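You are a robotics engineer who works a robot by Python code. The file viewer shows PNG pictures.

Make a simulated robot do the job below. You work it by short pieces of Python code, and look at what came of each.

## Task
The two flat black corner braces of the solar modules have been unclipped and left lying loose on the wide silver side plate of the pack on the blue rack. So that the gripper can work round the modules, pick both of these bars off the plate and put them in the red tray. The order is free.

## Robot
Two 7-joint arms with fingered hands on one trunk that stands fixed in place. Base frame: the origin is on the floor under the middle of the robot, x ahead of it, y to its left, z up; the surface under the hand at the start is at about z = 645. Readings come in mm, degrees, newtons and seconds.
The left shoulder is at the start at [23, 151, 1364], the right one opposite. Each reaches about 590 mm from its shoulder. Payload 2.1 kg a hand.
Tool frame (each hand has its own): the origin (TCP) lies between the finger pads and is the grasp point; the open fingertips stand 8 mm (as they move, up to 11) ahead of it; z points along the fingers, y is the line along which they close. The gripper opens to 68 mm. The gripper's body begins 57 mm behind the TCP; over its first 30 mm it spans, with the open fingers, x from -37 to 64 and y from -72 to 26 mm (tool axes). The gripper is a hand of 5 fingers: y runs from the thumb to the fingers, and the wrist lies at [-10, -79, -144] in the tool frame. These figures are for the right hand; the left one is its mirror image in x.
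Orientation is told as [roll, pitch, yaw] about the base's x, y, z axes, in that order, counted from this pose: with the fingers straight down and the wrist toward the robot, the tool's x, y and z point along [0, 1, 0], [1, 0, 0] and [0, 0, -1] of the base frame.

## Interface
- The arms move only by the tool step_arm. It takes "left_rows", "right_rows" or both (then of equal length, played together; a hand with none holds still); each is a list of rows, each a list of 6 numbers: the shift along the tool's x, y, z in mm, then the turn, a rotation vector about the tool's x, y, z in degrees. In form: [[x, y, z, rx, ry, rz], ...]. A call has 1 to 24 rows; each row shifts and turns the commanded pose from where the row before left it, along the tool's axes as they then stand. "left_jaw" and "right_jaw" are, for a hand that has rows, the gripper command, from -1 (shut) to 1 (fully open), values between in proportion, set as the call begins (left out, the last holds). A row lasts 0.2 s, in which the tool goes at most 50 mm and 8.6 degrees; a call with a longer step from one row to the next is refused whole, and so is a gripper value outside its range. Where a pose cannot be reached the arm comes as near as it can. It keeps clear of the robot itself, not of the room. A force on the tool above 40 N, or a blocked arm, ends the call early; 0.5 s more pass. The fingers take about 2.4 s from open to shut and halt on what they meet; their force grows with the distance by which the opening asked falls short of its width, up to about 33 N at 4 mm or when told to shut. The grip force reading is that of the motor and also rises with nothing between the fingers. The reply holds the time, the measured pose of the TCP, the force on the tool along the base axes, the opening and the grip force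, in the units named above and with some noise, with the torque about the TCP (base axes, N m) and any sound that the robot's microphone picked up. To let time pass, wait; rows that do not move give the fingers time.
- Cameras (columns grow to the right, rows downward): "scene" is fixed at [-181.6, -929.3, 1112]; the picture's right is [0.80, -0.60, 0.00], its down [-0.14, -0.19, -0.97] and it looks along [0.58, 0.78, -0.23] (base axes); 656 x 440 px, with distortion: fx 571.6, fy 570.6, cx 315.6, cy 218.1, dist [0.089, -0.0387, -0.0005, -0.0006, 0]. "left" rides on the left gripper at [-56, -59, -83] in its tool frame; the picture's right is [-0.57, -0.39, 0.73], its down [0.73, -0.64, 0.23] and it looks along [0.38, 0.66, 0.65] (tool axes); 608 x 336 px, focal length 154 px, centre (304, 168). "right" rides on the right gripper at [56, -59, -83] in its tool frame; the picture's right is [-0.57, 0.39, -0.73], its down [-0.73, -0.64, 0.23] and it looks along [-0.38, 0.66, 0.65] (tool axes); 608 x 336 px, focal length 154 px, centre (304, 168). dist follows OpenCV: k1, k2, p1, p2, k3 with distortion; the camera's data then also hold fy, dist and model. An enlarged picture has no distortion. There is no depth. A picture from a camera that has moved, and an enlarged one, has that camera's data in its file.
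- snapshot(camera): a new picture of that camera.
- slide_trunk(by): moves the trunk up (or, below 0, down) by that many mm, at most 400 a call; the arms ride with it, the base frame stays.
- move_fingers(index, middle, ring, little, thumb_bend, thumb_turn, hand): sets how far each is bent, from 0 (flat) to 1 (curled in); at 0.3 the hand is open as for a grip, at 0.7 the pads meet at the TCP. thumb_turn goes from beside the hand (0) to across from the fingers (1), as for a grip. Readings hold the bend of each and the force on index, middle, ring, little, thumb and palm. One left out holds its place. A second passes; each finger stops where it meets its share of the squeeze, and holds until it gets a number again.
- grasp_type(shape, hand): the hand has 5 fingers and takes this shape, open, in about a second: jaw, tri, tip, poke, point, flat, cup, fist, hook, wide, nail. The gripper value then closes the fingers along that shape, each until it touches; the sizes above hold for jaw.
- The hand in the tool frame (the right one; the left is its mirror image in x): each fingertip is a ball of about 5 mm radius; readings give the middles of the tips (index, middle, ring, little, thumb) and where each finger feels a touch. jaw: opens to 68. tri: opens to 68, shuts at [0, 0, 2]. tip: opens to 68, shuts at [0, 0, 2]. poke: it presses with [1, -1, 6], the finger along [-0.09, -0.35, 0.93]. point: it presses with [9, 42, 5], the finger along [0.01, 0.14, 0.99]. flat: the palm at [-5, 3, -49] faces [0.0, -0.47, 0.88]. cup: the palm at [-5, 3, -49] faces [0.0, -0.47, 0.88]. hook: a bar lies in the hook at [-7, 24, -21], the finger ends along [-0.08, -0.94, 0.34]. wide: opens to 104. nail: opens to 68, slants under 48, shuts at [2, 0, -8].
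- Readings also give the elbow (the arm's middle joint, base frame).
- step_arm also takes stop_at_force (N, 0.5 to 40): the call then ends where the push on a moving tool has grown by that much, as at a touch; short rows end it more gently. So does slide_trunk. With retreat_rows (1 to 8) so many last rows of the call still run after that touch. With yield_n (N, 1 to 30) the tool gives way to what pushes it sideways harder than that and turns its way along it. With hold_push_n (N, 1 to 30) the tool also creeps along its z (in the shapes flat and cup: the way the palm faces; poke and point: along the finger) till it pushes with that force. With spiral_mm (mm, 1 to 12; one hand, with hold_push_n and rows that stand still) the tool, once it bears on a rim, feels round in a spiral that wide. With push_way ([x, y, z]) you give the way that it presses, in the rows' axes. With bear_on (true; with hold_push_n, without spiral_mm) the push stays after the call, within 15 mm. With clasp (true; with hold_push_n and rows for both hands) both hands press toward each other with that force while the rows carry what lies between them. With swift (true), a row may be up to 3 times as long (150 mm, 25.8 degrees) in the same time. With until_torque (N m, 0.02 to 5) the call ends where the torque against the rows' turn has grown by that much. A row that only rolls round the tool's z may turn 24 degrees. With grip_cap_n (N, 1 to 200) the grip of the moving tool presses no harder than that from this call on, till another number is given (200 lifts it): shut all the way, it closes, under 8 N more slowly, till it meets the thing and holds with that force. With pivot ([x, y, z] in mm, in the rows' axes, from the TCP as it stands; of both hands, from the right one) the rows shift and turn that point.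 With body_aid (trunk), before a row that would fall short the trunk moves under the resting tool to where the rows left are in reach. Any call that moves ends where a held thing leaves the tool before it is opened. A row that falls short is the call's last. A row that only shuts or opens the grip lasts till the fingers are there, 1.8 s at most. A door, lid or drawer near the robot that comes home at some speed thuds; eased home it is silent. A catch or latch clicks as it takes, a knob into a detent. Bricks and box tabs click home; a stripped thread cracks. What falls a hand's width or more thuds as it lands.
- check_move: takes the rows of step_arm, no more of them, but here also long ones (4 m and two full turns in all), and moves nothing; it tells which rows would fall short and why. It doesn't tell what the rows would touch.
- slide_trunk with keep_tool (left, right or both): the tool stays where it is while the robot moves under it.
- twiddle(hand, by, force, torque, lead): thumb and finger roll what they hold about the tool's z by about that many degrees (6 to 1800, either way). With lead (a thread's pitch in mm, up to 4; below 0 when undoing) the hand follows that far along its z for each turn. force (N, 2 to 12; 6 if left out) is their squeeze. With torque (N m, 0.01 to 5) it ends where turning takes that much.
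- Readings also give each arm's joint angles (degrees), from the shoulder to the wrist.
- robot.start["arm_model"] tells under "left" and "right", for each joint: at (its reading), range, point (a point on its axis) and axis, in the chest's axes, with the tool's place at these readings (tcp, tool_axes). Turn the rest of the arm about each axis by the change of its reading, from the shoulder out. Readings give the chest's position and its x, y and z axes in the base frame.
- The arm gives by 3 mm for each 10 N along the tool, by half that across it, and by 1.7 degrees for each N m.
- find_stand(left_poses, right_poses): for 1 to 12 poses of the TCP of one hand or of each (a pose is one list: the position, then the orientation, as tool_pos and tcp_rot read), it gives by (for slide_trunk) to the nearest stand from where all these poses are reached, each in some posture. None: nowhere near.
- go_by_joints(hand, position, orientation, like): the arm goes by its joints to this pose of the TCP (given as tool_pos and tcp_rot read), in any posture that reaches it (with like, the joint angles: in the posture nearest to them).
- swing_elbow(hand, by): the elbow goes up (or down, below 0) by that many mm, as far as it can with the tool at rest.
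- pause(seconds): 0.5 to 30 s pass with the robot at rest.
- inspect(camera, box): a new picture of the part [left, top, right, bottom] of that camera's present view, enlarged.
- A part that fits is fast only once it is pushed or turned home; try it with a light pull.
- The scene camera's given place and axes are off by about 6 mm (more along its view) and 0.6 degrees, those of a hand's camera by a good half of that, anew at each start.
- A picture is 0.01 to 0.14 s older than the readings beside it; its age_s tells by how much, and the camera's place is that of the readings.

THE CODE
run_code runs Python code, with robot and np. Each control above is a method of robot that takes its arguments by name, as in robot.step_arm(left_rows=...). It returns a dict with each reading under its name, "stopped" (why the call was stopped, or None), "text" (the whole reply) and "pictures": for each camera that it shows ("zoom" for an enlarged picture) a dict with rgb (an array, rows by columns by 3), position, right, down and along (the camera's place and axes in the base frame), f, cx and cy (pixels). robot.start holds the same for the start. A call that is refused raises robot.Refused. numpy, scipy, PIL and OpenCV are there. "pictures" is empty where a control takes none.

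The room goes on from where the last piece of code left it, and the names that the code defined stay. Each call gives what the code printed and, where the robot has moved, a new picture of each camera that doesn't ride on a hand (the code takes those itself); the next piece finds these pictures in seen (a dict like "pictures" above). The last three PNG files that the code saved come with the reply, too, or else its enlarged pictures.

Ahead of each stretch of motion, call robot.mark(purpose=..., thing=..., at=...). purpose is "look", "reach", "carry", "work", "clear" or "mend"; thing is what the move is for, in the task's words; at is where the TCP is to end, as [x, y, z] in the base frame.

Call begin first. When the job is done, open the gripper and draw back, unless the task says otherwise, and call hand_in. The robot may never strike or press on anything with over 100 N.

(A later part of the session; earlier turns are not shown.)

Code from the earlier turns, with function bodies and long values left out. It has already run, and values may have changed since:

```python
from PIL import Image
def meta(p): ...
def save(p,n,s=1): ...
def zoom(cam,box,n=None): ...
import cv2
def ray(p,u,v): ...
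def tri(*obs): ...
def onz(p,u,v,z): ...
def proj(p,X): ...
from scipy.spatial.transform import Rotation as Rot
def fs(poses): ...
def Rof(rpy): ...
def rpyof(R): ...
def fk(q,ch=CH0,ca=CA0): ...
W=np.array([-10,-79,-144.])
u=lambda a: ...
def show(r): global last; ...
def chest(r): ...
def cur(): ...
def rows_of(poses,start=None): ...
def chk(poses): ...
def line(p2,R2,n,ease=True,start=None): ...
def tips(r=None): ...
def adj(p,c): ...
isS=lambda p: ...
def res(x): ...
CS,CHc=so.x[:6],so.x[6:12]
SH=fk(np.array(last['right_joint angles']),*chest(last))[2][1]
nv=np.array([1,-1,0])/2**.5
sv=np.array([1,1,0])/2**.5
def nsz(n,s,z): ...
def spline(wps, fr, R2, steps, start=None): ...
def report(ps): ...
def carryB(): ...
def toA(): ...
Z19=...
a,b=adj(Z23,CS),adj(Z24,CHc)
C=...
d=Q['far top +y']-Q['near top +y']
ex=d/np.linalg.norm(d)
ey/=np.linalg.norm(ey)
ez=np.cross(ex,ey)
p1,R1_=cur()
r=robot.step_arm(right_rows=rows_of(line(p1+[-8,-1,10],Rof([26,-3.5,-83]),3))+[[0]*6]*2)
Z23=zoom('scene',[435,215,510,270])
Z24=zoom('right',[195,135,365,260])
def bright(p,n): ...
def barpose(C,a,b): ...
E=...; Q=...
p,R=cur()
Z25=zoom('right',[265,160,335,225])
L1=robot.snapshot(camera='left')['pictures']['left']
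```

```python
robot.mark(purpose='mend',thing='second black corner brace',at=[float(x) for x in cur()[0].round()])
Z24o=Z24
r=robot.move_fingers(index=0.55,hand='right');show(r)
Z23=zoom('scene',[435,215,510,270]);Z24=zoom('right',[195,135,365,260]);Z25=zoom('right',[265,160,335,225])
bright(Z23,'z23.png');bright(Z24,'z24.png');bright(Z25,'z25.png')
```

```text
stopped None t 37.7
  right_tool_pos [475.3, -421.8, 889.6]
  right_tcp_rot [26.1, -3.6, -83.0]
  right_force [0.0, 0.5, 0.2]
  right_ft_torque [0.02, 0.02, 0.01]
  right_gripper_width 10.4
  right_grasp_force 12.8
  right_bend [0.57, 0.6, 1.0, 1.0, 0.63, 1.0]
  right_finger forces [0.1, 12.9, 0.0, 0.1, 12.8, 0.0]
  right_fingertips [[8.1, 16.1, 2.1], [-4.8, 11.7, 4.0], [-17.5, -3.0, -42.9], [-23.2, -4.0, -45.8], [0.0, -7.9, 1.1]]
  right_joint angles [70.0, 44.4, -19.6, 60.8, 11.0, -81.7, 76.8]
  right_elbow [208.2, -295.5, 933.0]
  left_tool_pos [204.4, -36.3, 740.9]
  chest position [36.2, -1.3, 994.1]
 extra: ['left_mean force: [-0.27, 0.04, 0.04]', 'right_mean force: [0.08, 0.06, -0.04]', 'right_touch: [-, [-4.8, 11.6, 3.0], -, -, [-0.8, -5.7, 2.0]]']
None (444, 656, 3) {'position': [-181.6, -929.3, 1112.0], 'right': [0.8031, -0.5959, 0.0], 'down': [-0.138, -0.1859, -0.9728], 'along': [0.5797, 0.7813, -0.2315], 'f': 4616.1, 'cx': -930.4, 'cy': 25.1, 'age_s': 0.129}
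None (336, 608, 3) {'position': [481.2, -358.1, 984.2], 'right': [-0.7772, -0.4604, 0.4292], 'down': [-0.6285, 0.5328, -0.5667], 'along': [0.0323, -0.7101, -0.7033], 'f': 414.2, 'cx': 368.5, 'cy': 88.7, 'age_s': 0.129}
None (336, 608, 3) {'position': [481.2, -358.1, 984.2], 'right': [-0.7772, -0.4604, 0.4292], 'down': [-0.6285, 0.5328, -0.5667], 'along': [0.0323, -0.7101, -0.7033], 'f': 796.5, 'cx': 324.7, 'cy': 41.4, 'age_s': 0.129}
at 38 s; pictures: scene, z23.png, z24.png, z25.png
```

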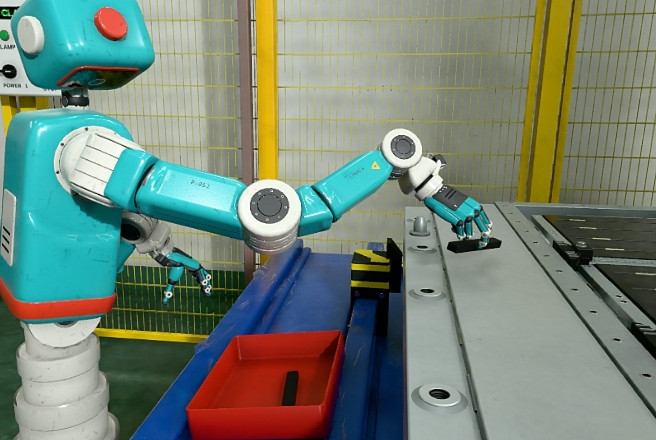

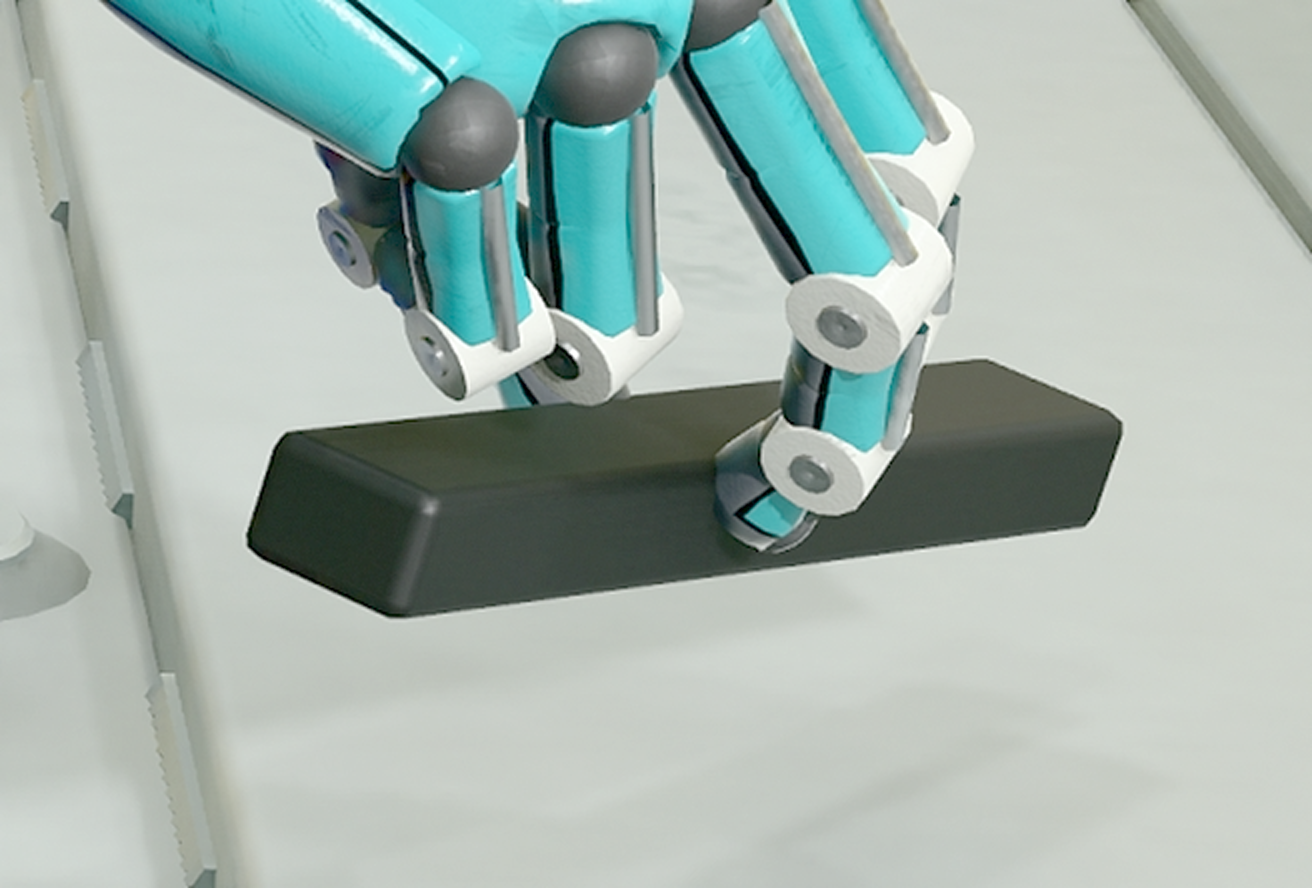

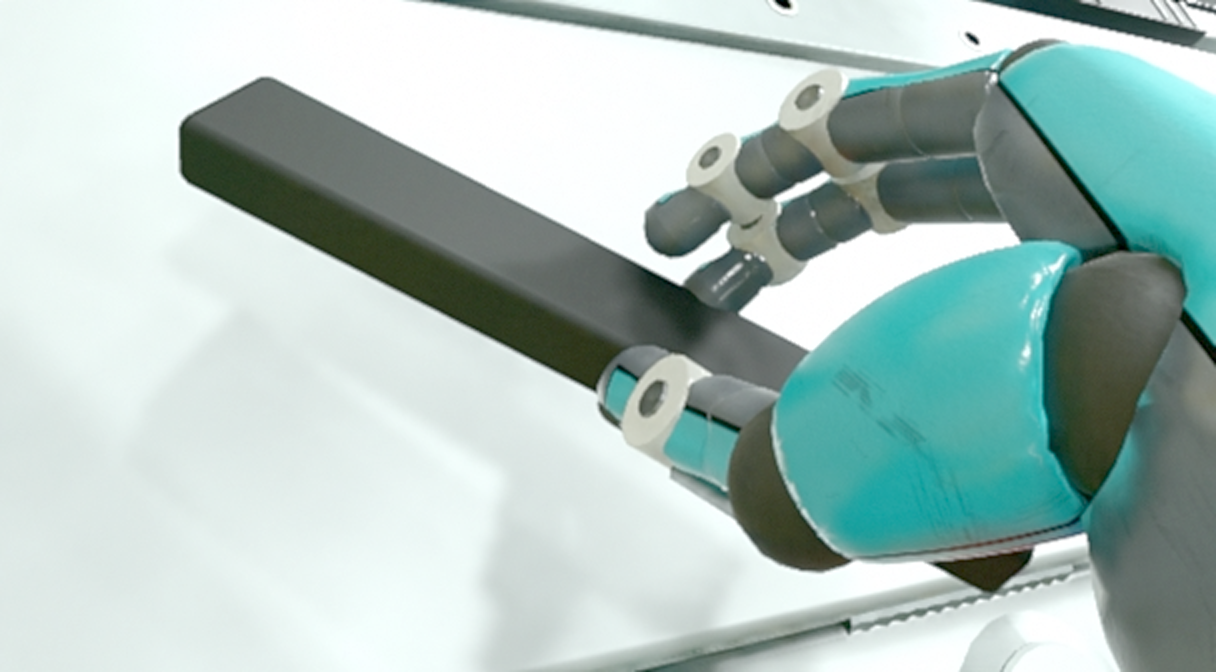

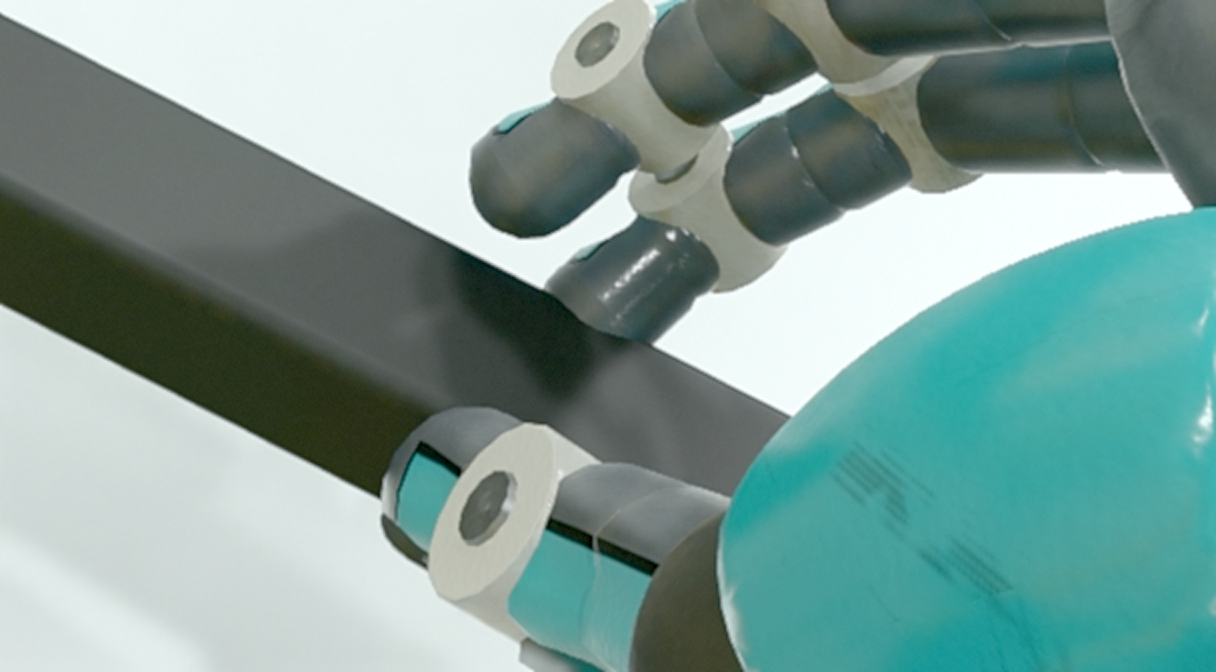

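```python
Q,E=barpose({'far top -y':((1125,420),(264,73)),'far top +y':((988,357),(181,122)),'near top +y':((284,431),(1035,555)),'near bot +y':((243,547),(993,596))},adj(Z23,CS),adj(Z24,CHc))
p,R=cur();cen=Q['near top +y']+E@[62.5,8,5.3];print('centre',cen,R.T@(cen-p))
sl_=np.radians(6.7)
Et=np.array([sv,np.cos(sl_)*nv+[0,0,np.sin(sl_)],np.sin(sl_)*nv-[0,0,np.cos(sl_)]]).T
print(np.linalg.det(Et),np.linalg.det(E))
for res_ in (0,5,10,15):
    Rt=Rot.from_rotvec(np.radians(res_)*sv).as_matrix()@Et@E.T@R
    pt=nsz(338,-55,676)-Rt@(R.T@(cen-p));w=pt+Rt@W
    print(res_,rpyof(Rt),'tcp',np.array([pt@nv,pt@sv,pt[2]]),'wrist',np.array([w@nv,w@sv,w[2]]),np.linalg.norm(w-SH))
print('first bar',[ (lambda X:np.array([X@nv,X@sv]))(onz(adj(Z19,CS),*q,687.5)) for q in [(382,228),(416,226),(363,337),(404,335)]])
```

```text
far top -y [ 545.1 -422.6  877. ] [0.4, 0.4]
far top +y [ 543.  -408.1  879.9] [0.1, 0.1]
near top +y [ 421.1 -426.8  897.7] [0.6, 0.6]
near bot +y [ 418.9 -425.   887.3] [0.6, 0.6]
124.54437646623941 8.738137987351015 -8.214923124449165
far bottom [ 540.7 -406.2  869.5] [ 542.9 -420.8  866.6]
[[0.978, 0.15, -0.143], [0.121, -0.974, -0.193], [-0.168, 0.172, -0.971]]
[[ 62.1  18.4  -7.2]
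 [ 52.7  16.    2.5]
 [ 16.5  -7.5 -24.1]
 [ 10.2  -8.5 -23. ]
 [ 55.8  -4.1   2.5]]
centre [ 482.4 -424.3  882.1] [2.6 2.8 9.9]
0.9999999999999998 0.9999999999999999
0 [ 35.1 -21.3 -47.4] tcp [332.7 -62.6 681.1] wrist [ 214.7 -148.7  756.9] 257.36331336183105
5 [ 34.8 -16.3 -47.3] tcp [333.1 -62.6 681.5] wrist [ 222.2 -148.7  767.4] 250.10123926432595
10 [ 34.6 -11.3 -47.3] tcp [333.6 -62.6 681.9] wrist [ 230.6 -148.7  777.1] 244.22087042745002
15 [ 34.4  -6.3 -47.2] tcp [334.2 -62.6 682.3] wrist [ 239.8 -148.7  786.1] 239.86998259929476
first bar [array([370.9,  -9.2]), array([386.4,  -5. ]), array([ 381.2, -102. ]), array([398.1, -98. ])]
at 38 s; pictures: none, as the robot has not moved
```

```python
RTA=Rof([32,-11,-45])
psA=spline([nsz(603,10,895),nsz(528,-26,891),nsz(460,-52,850),nsz(408,-63,788),nsz(356,-64,735),nsz(331,-63,702)],[.35,.72,.94,1,1,1],RTA,[5,3,3,3,3,3])
report(psA+[(nsz(329,-63,674),RTA)])
if 'fall short' not in robot.check_move(right_rows=rows_of(psA+[(nsz(329,-63,674),RTA)]))['text']:
    robot.mark(purpose='carry',thing='second black corner brace to the red tray',at=[float(x) for x in nsz(329,-63,682).round()])
    r=robot.step_arm(right_rows=rows_of(psA[:5]));show(r)
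    Z26=zoom('right',[195,135,365,260]);bright(Z26,'z26.png')
```

```text
[632.7  36.3 891.8] [ 26.5  -3.8 -81.3] wd 387 cam [587.7  85.7 986.9] 3.1 1.8
[628.2  32.2 893.4] [ 26.9  -4.2 -79. ] wd 380 cam [580.2  79.3 988.2] 6.3 2.4
[621.3  26.  894.3] [ 27.5  -4.6 -76.2] wd 370 cam [570.   70.3 988.8] 9.3 2.9
[612.7  18.4 894.9] [ 28.1  -5.1 -73.1] wd 358 cam [557.9  59.4 988.8] 11.5 3.3
[603.  10. 895.] [ 28.7  -5.7 -69.7] wd 346 cam [544.5  47.1 988.3] 12.9 3.5
[584.3  -0.9 894.5] [ 29.5  -6.6 -65.3] wd 326 cam [521.4  30.8 986.9] 21.6 4.6
[555.7 -14.  893.1] [ 30.3  -7.6 -60.1] wd 299 cam [488.2  10.9 984.3] 31.5 5.5
[528. -26. 891.] [ 30.9  -8.6 -55.6] wd 274 cam [457.1  -7.1 981.1] 30.3 4.6
[504.2 -36.  882.9] [ 31.3  -9.3 -52.2] wd 255 cam [430.9 -22.  972.1] 27.1 3.6
[481.  -45.  867.4] [ 31.6 -10.  -49.2] wd 239 cam [406.  -35.3 955.7] 29.3 3.1
[460. -52. 850.] [ 31.8 -10.5 -47.3] wd 226 cam [384.  -45.1 937.7] 28.2 2.0
[441.7 -56.9 830.8] [ 31.9 -10.7 -46.2] wd 216 cam [365.2 -51.7 918.2] 27.0 1.2
[424.8 -60.5 808.9] [ 32.  -10.9 -45.3] wd 212 cam [347.9 -56.5 896. ] 27.9 0.9
[408. -63. 788.] [ 32. -11. -45.] wd 209 cam [331.  -59.5 875. ] 26.9 0.3
[389.4 -64.2 768.8] [ 32. -11. -45.] wd 206 cam [312.4 -60.7 855.8] 26.8 0.0
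[370.7 -64.3 750.5] [ 32. -11. -45.] wd 206 cam [293.7 -60.8 837.5] 26.2 0.0
[356. -64. 735.] [ 32. -11. -45.] wd 208 cam [279.  -60.5 822. ] 21.4 0.0
[345.4 -63.8 722.1] [ 32. -11. -45.] wd 213 cam [268.4 -60.3 809.1] 16.7 0.0
[336.7 -63.5 711. ] [ 32. -11. -45.] wd 218 cam [259.7 -60.  797.9] 14.2 0.0
[331. -63. 702.] [ 32. -11. -45.] wd 223 cam [254.  -59.5 789. ] 10.6 0.0
[329. -63. 674.] [ 32. -11. -45.] wd 247 cam [252.  -59.5 761. ] 28.1 0.0
every row is in reach
right fingertips at the last pose, as now bent (base frame): [[204.0, -283.0, 679.0], [196.0, -288.0, 670.0], [156.0, -298.0, 700.0], [150.0, -303.0, 699.0], [182.0, -273.0, 671.0]]
stopped None t 39.2
  right_tool_pos [433.1, -419.7, 895.8]
  right_tcp_rot [28.5, -5.9, -69.8]
  right_force [-0.5, -0.1, 0.1]
  right_ft_torque [-0.02, 0.03, 0.0]
  right_gripper_width 10.8
  right_grasp_force 12.8
  right_bend [0.56, 0.6, 1.0, 1.0, 0.63, 1.0]
  right_finger forces [0.0, 13.1, 0.0, 0.1, 13.1, 0.0]
  right_fingertips [[8.1, 16.1, 2.1], [-4.8, 11.7, 4.0], [-17.5, -3.0, -42.9], [-23.2, -4.0, -45.8], [0.0, -7.9, 1.1]]
  right_joint angles [47.9, 58.1, -6.5, 85.5, 27.9, -79.8, 71.5]
  right_elbow [148.7, -337.8, 917.9]
  left_tool_pos [204.3, -36.3, 740.9]
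  chest position [36.4, -3.3, 993.6]
 extra: ['right_touch: [-, [-5.0, 12.0, 3.2], -, -, [-1.3, -5.6, 0.5]]', "right joints allow a turn about the tool's z of: [70.0, -100.0]"]
None (336, 608, 3) {'position': [419.1, -353.0, 987.8], 'right': [-0.6742, -0.6171, 0.4057], 'down': [-0.7007, 0.3608, -0.6155], 'along': [0.2334, -0.6993, -0.6757], 'f': 414.2, 'cx': 368.5, 'cy': 88.7, 'age_s': 0.111}
at 39 s; pictures: scene, z26.png
```

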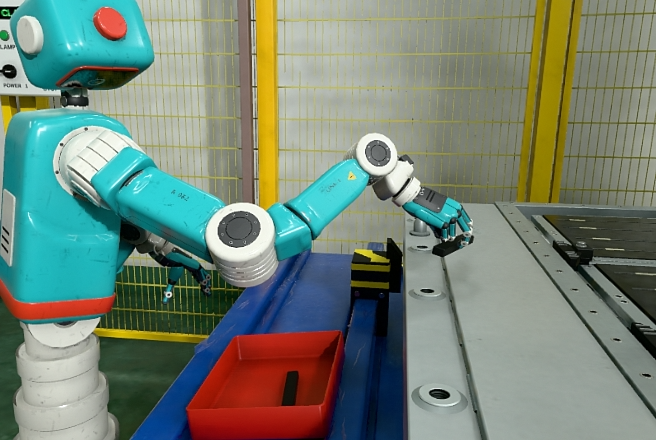

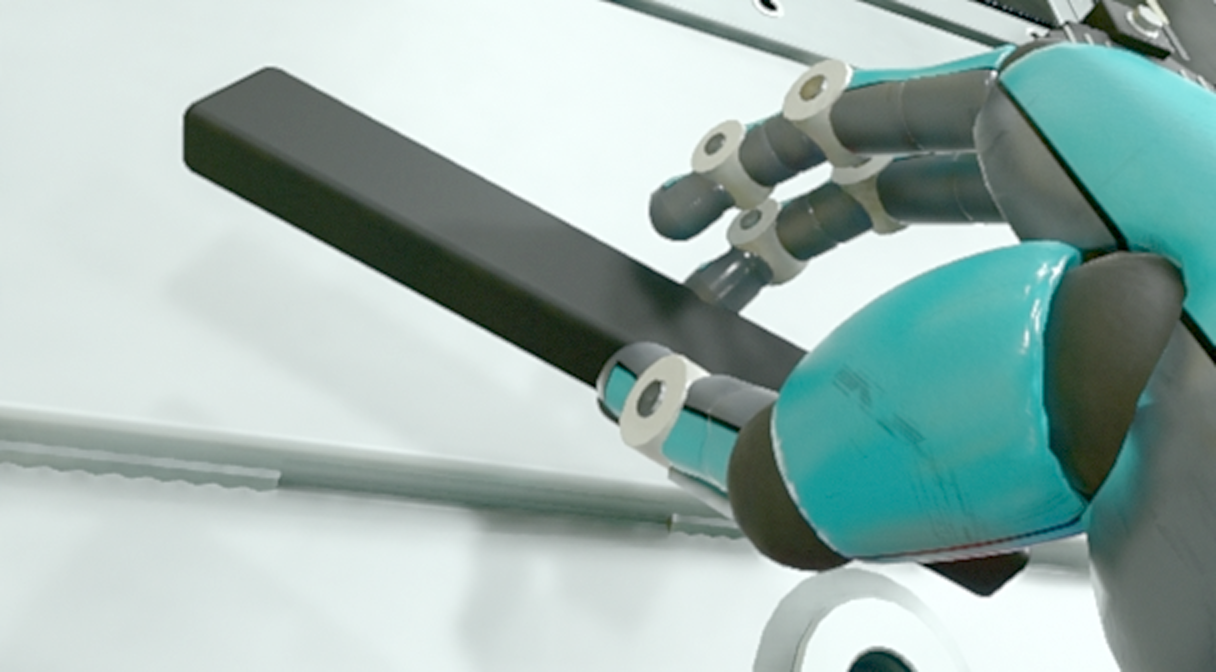

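```python
r=robot.step_arm(right_rows=rows_of(psA[5:]));show(r)
Z27=zoom('scene',[170,300,370,440],'z27.png');R4=robot.snapshot(camera='right')['pictures']['right'];save(R4,'r4.png',2)
```

```text
stopped None t 43.2
  right_tool_pos [191.4, -280.3, 700.9]
  right_tcp_rot [31.9, -10.7, -45.0]
  right_force [0.7, -0.1, 0.3]
  right_ft_torque [0.0, 0.0, -0.03]
  right_gripper_width 10.8
  right_grasp_force 13.4
  right_bend [0.56, 0.6, 1.0, 1.0, 0.63, 1.0]
  right_finger forces [0.0, 13.2, 0.0, 0.0, 13.2, 0.0]
  right_fingertips [[8.1, 16.1, 2.1], [-4.8, 11.7, 4.0], [-17.5, -3.0, -42.9], [-23.2, -4.0, -45.8], [0.0, -7.9, 1.1]]
  right_joint angles [-48.1, 4.3, 33.9, 130.3, 45.7, -25.7, 20.4]
  right_elbow [-119.0, -183.2, 854.1]
  left_tool_pos [204.2, -36.3, 740.9]
  chest position [34.6, -1.8, 994.3]
 extra: ['right_touch: [-, [-5.0, 10.3, 3.2], -, -, [-1.0, -5.5, 0.7]]', "right joints allow a turn about the tool's z of: [20.0, -290.0]"]
z27.png (444, 656, 3) {'position': [-181.6, -929.3, 1112.0], 'right': [0.8031, -0.5959, 0.0], 'down': [-0.138, -0.1859, -0.9728], 'along': [0.5797, 0.7813, -0.2315], 'f': 1837.1, 'cx': 472.8, 'cy': -261.9, 'age_s': 0.123}
at 43 s; pictures: scene, z27.png, r4.png
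```

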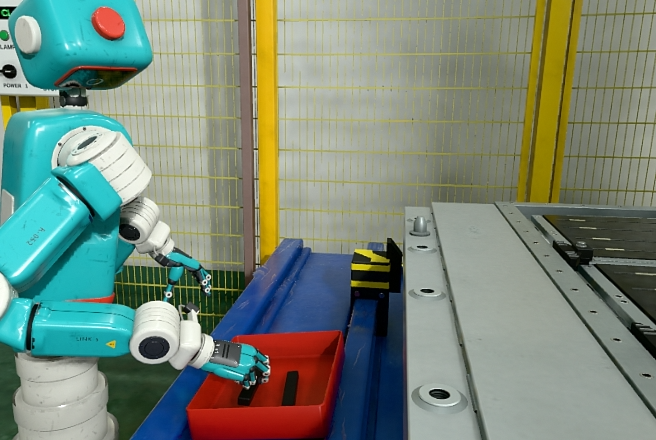

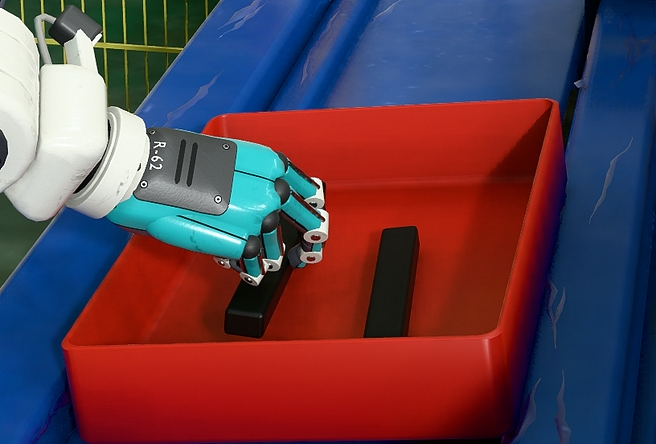

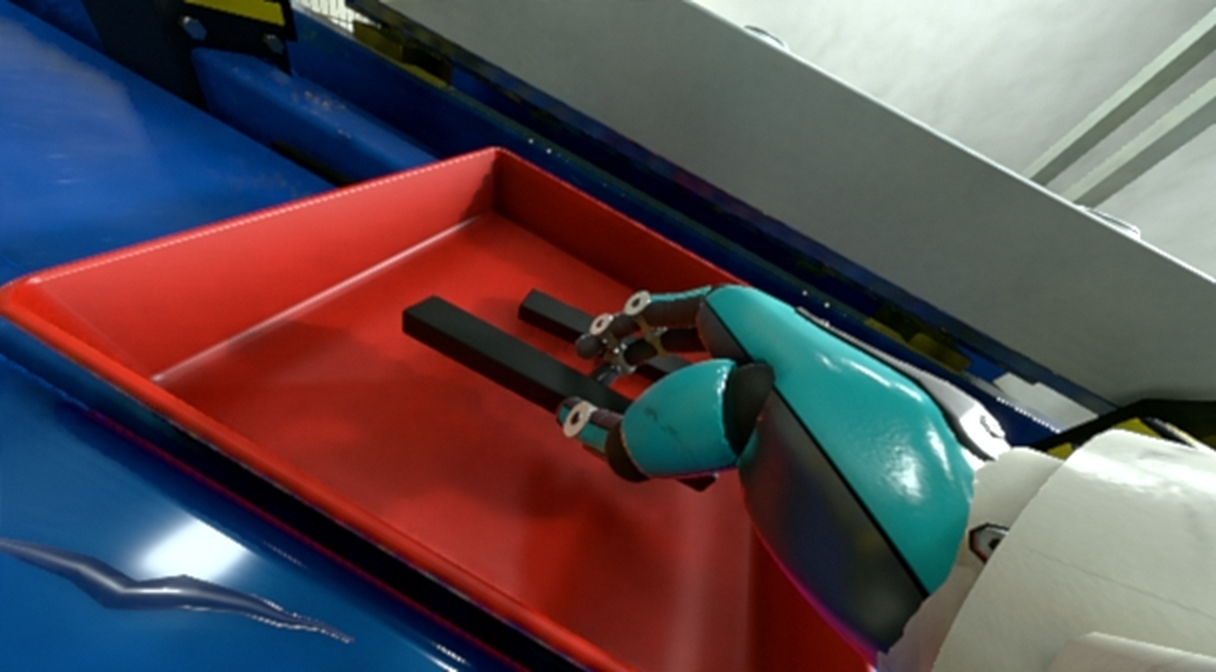

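```python
p,R=cur()
r=robot.step_arm(right_rows=rows_of(line(p-[0,0,22],R,9,ease=False)),stop_at_force=2);show(r)
Z27=zoom('scene',[180,320,340,430],'z27.png');Z28=zoom('right',[180,110,370,270],'z28.png')
```

```text
stopped stopped in row 9 (right hand): the force on the tool changed by as much as was asked; the commanded pose now lies on the row's line, as far along as the tool got t 45.6
  right_tool_pos [189.5, -279.6, 683.2]
  right_tcp_rot [32.0, -10.7, -45.0]
  right_force [0.1, 0.1, 0.6]
  right_ft_torque [0.0, 0.0, -0.03]
  right_gripper_width 10.7
  right_grasp_force 13.3
  right_bend [0.56, 0.6, 1.0, 1.0, 0.63, 1.0]
  right_finger forces [0.1, 13.2, 0.1, 0.0, 13.3, 0.1]
  right_fingertips [[8.1, 16.1, 2.1], [-4.8, 11.7, 4.0], [-17.5, -3.0, -42.9], [-23.2, -4.0, -45.8], [0.1, -8.3, 1.1]]
  right_joint angles [-47.6, 5.3, 31.2, 125.7, 46.4, -21.4, 18.3]
  right_elbow [-115.7, -183.5, 851.8]
  left_tool_pos [204.2, -36.3, 741.0]
  chest position [34.5, -1.6, 994.3]
 extra: ['right_touch: [-, [-5.3, 10.3, 2.8], -, -, [-0.6, -6.1, 0.5]]', "right joints allow a turn about the tool's z of: [20.0, -280.0]", "stopped in row 9 (right hand): the force on the tool changed by as much as was asked; the commanded pose now lies on the row's line, as far along as the tool got"]
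z27.png (444, 656, 3) {'position': [-181.6, -929.3, 1112.0], 'right': [0.8031, -0.5959, 0.0], 'down': [-0.138, -0.1859, -0.9728], 'along': [0.5797, 0.7813, -0.2315], 'f': 2334.2, 'cx': 553.0, 'cy': -414.0, 'age_s': 0.138}
z28.png (336, 608, 3) {'position': [137.3, -225.2, 770.0], 'right': [-0.3856, -0.8391, 0.3836], 'down': [-0.7222, 0.0157, -0.6915], 'along': [0.5742, -0.5437, -0.6121], 'f': 323.6, 'cx': 364.9, 'cy': 121.8, 'age_s': 0.104}
at 46 s; pictures: scene, z27.png, z28.png
```

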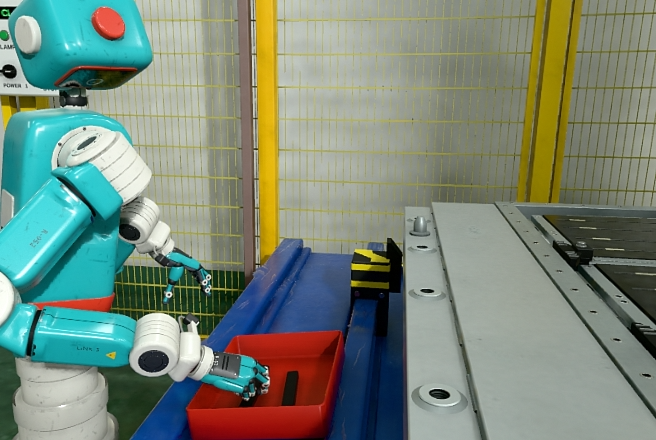

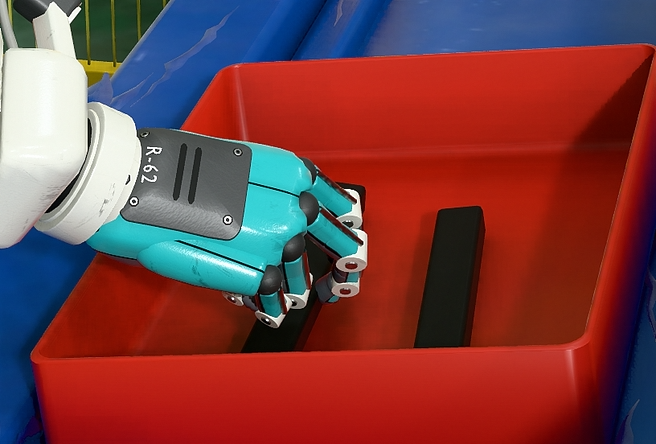

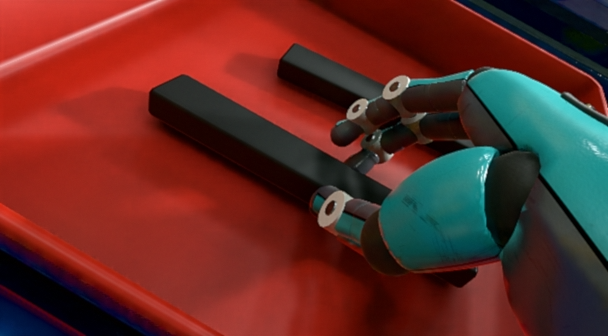

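```python
def away(): return spline([nsz(334,-66,712),nsz(362,-90,775),nsz(390,-120,825)],[0,.5,1],Rof([24,-6,-42]),[3,4,4])
t=robot.check_move(right_rows=rows_of(away()))['text'];print(t)
if 'fall short' not in t:
    robot.mark(purpose='clear',thing='second black corner brace',at=[float(x) for x in nsz(390,-120,825).round()])
    r=robot.step_arm(right_rows=[[0]*6],right_jaw=0.0);show(r)
    if r['right_gripper_width']>26 and max(r['right_finger forces'])<2:
        r=robot.step_arm(right_rows=rows_of(away()),right_jaw=1);show(r)
Z29=zoom('scene',[170,310,370,440],'z29.png');R5=robot.snapshot(camera='right')['pictures']['right'];save(R5,'r5.png',2)
```

```text
every row is in reach
right fingertips at the last pose, as now bent (base frame): [[207.0, -364.0, 828.0], [198.0, -370.0, 821.0], [163.0, -380.0, 857.0], [157.0, -385.0, 857.0], [185.0, -354.0, 823.0]]
stopped None t 46.9
  right_tool_pos [189.5, -279.6, 683.2]
  right_tcp_rot [32.0, -10.7, -45.1]
  right_force [-0.1, 0.3, 0.3]
  right_ft_torque [0.01, 0.02, 0.0]
  right_gripper_width 33.4
  right_grasp_force 0.2
  right_bend [0.5, 0.5, 0.96, 0.97, 0.5, 1.0]
  right_finger forces [0.0, 0.0, 0.0, 0.1, 0.1, 0.1]
  right_fingertips [[6.2, 21.9, 2.3], [-5.6, 21.3, 2.7], [-17.2, -3.1, -38.1], [-24.0, -4.8, -42.2], [-0.1, -22.0, 2.2]]
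  right_joint angles [-47.6, 5.3, 31.2, 125.7, 46.4, -21.4, 18.3]
  right_elbow [-115.7, -183.5, 851.8]
  left_tool_pos [204.2, -36.2, 741.0]
  chest position [34.5, -1.7, 994.3]
 extra: ['left_mean force: [-0.22, 0.0, -0.15]', 'right_mean force: [-0.24, 0.22, 0.46]', "right joints allow a turn about the tool's z of: [20.0, -280.0]"]
stopped None t 49.7
  right_tool_pos [189.9, -359.1, 827.4]
  right_tcp_rot [24.3, -6.3, -41.9]
  right_force [0.6, 0.4, -0.7]
  right_ft_torque [0.01, 0.01, 0.01]
  right_gripper_width 64.4
  right_grasp_force 0.0
  right_bend [0.3, 0.3, 0.95, 0.96, 0.34, 0.98]
  right_finger forces [0.0, 0.1, 0.0, 0.0, 0.1, 0.0]
  right_fingertips [[7.0, 38.3, 1.8], [-5.4, 38.1, 3.0], [-16.8, -3.9, -36.9], [-23.5, -5.6, -40.7], [-0.4, -39.1, 0.4]]
  right_joint angles [-46.9, 24.6, 73.9, 136.8, 69.5, -63.1, 30.3]
  right_elbow [-96.7, -263.9, 876.8]
  left_tool_pos [204.2, -36.2, 741.1]
  chest position [34.6, -1.8, 993.2]
 extra: ["right joints allow a turn about the tool's z of: [120.0, -210.0]"]
z29.png (444, 656, 3) {'position': [-181.6, -929.3, 1112.0], 'right': [0.8031, -0.5959, 0.0], 'down': [-0.138, -0.1859, -0.9728], 'along': [0.5797, 0.7813, -0.2315], 'f': 1886.4, 'cx': 476.7, 'cy': -291.2, 'age_s': 0.133}
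at 50 s; pictures: scene, z29.png, r5.png
```

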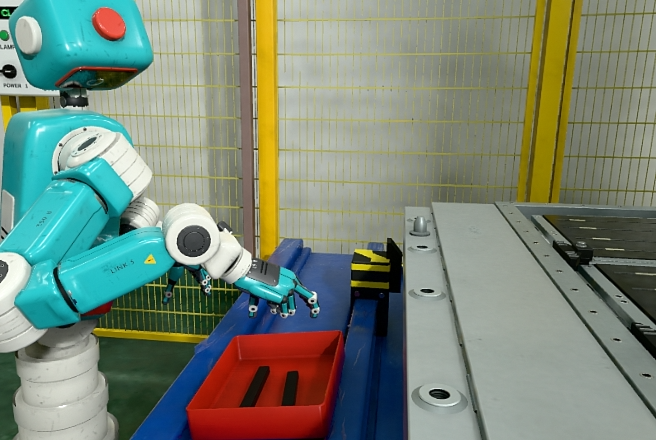

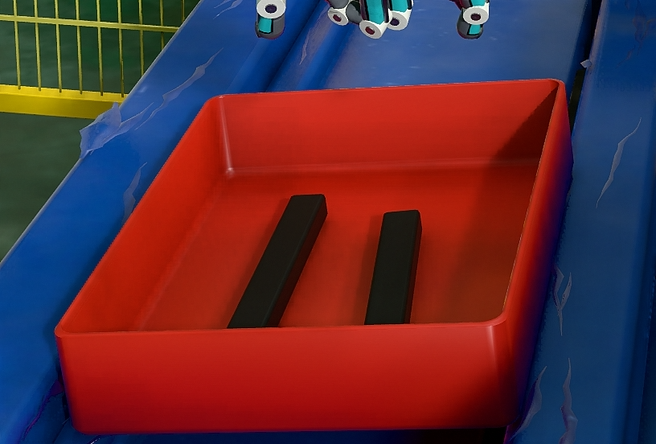

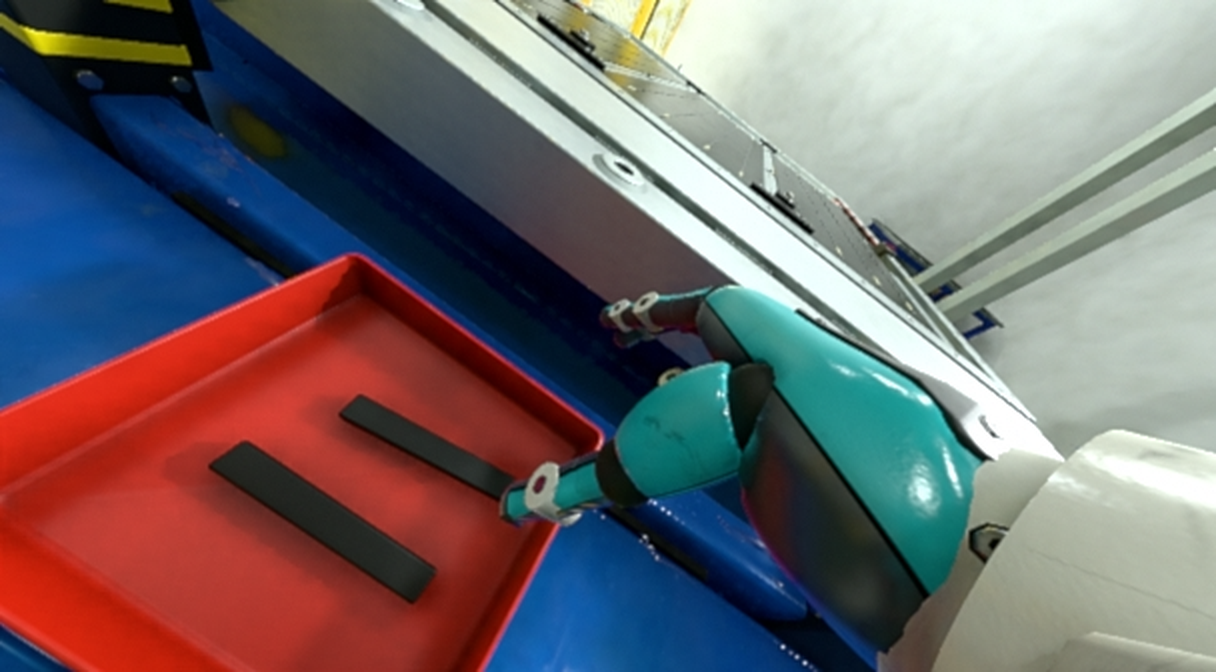

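Request:
hand_in()

```text
Handed in.
```

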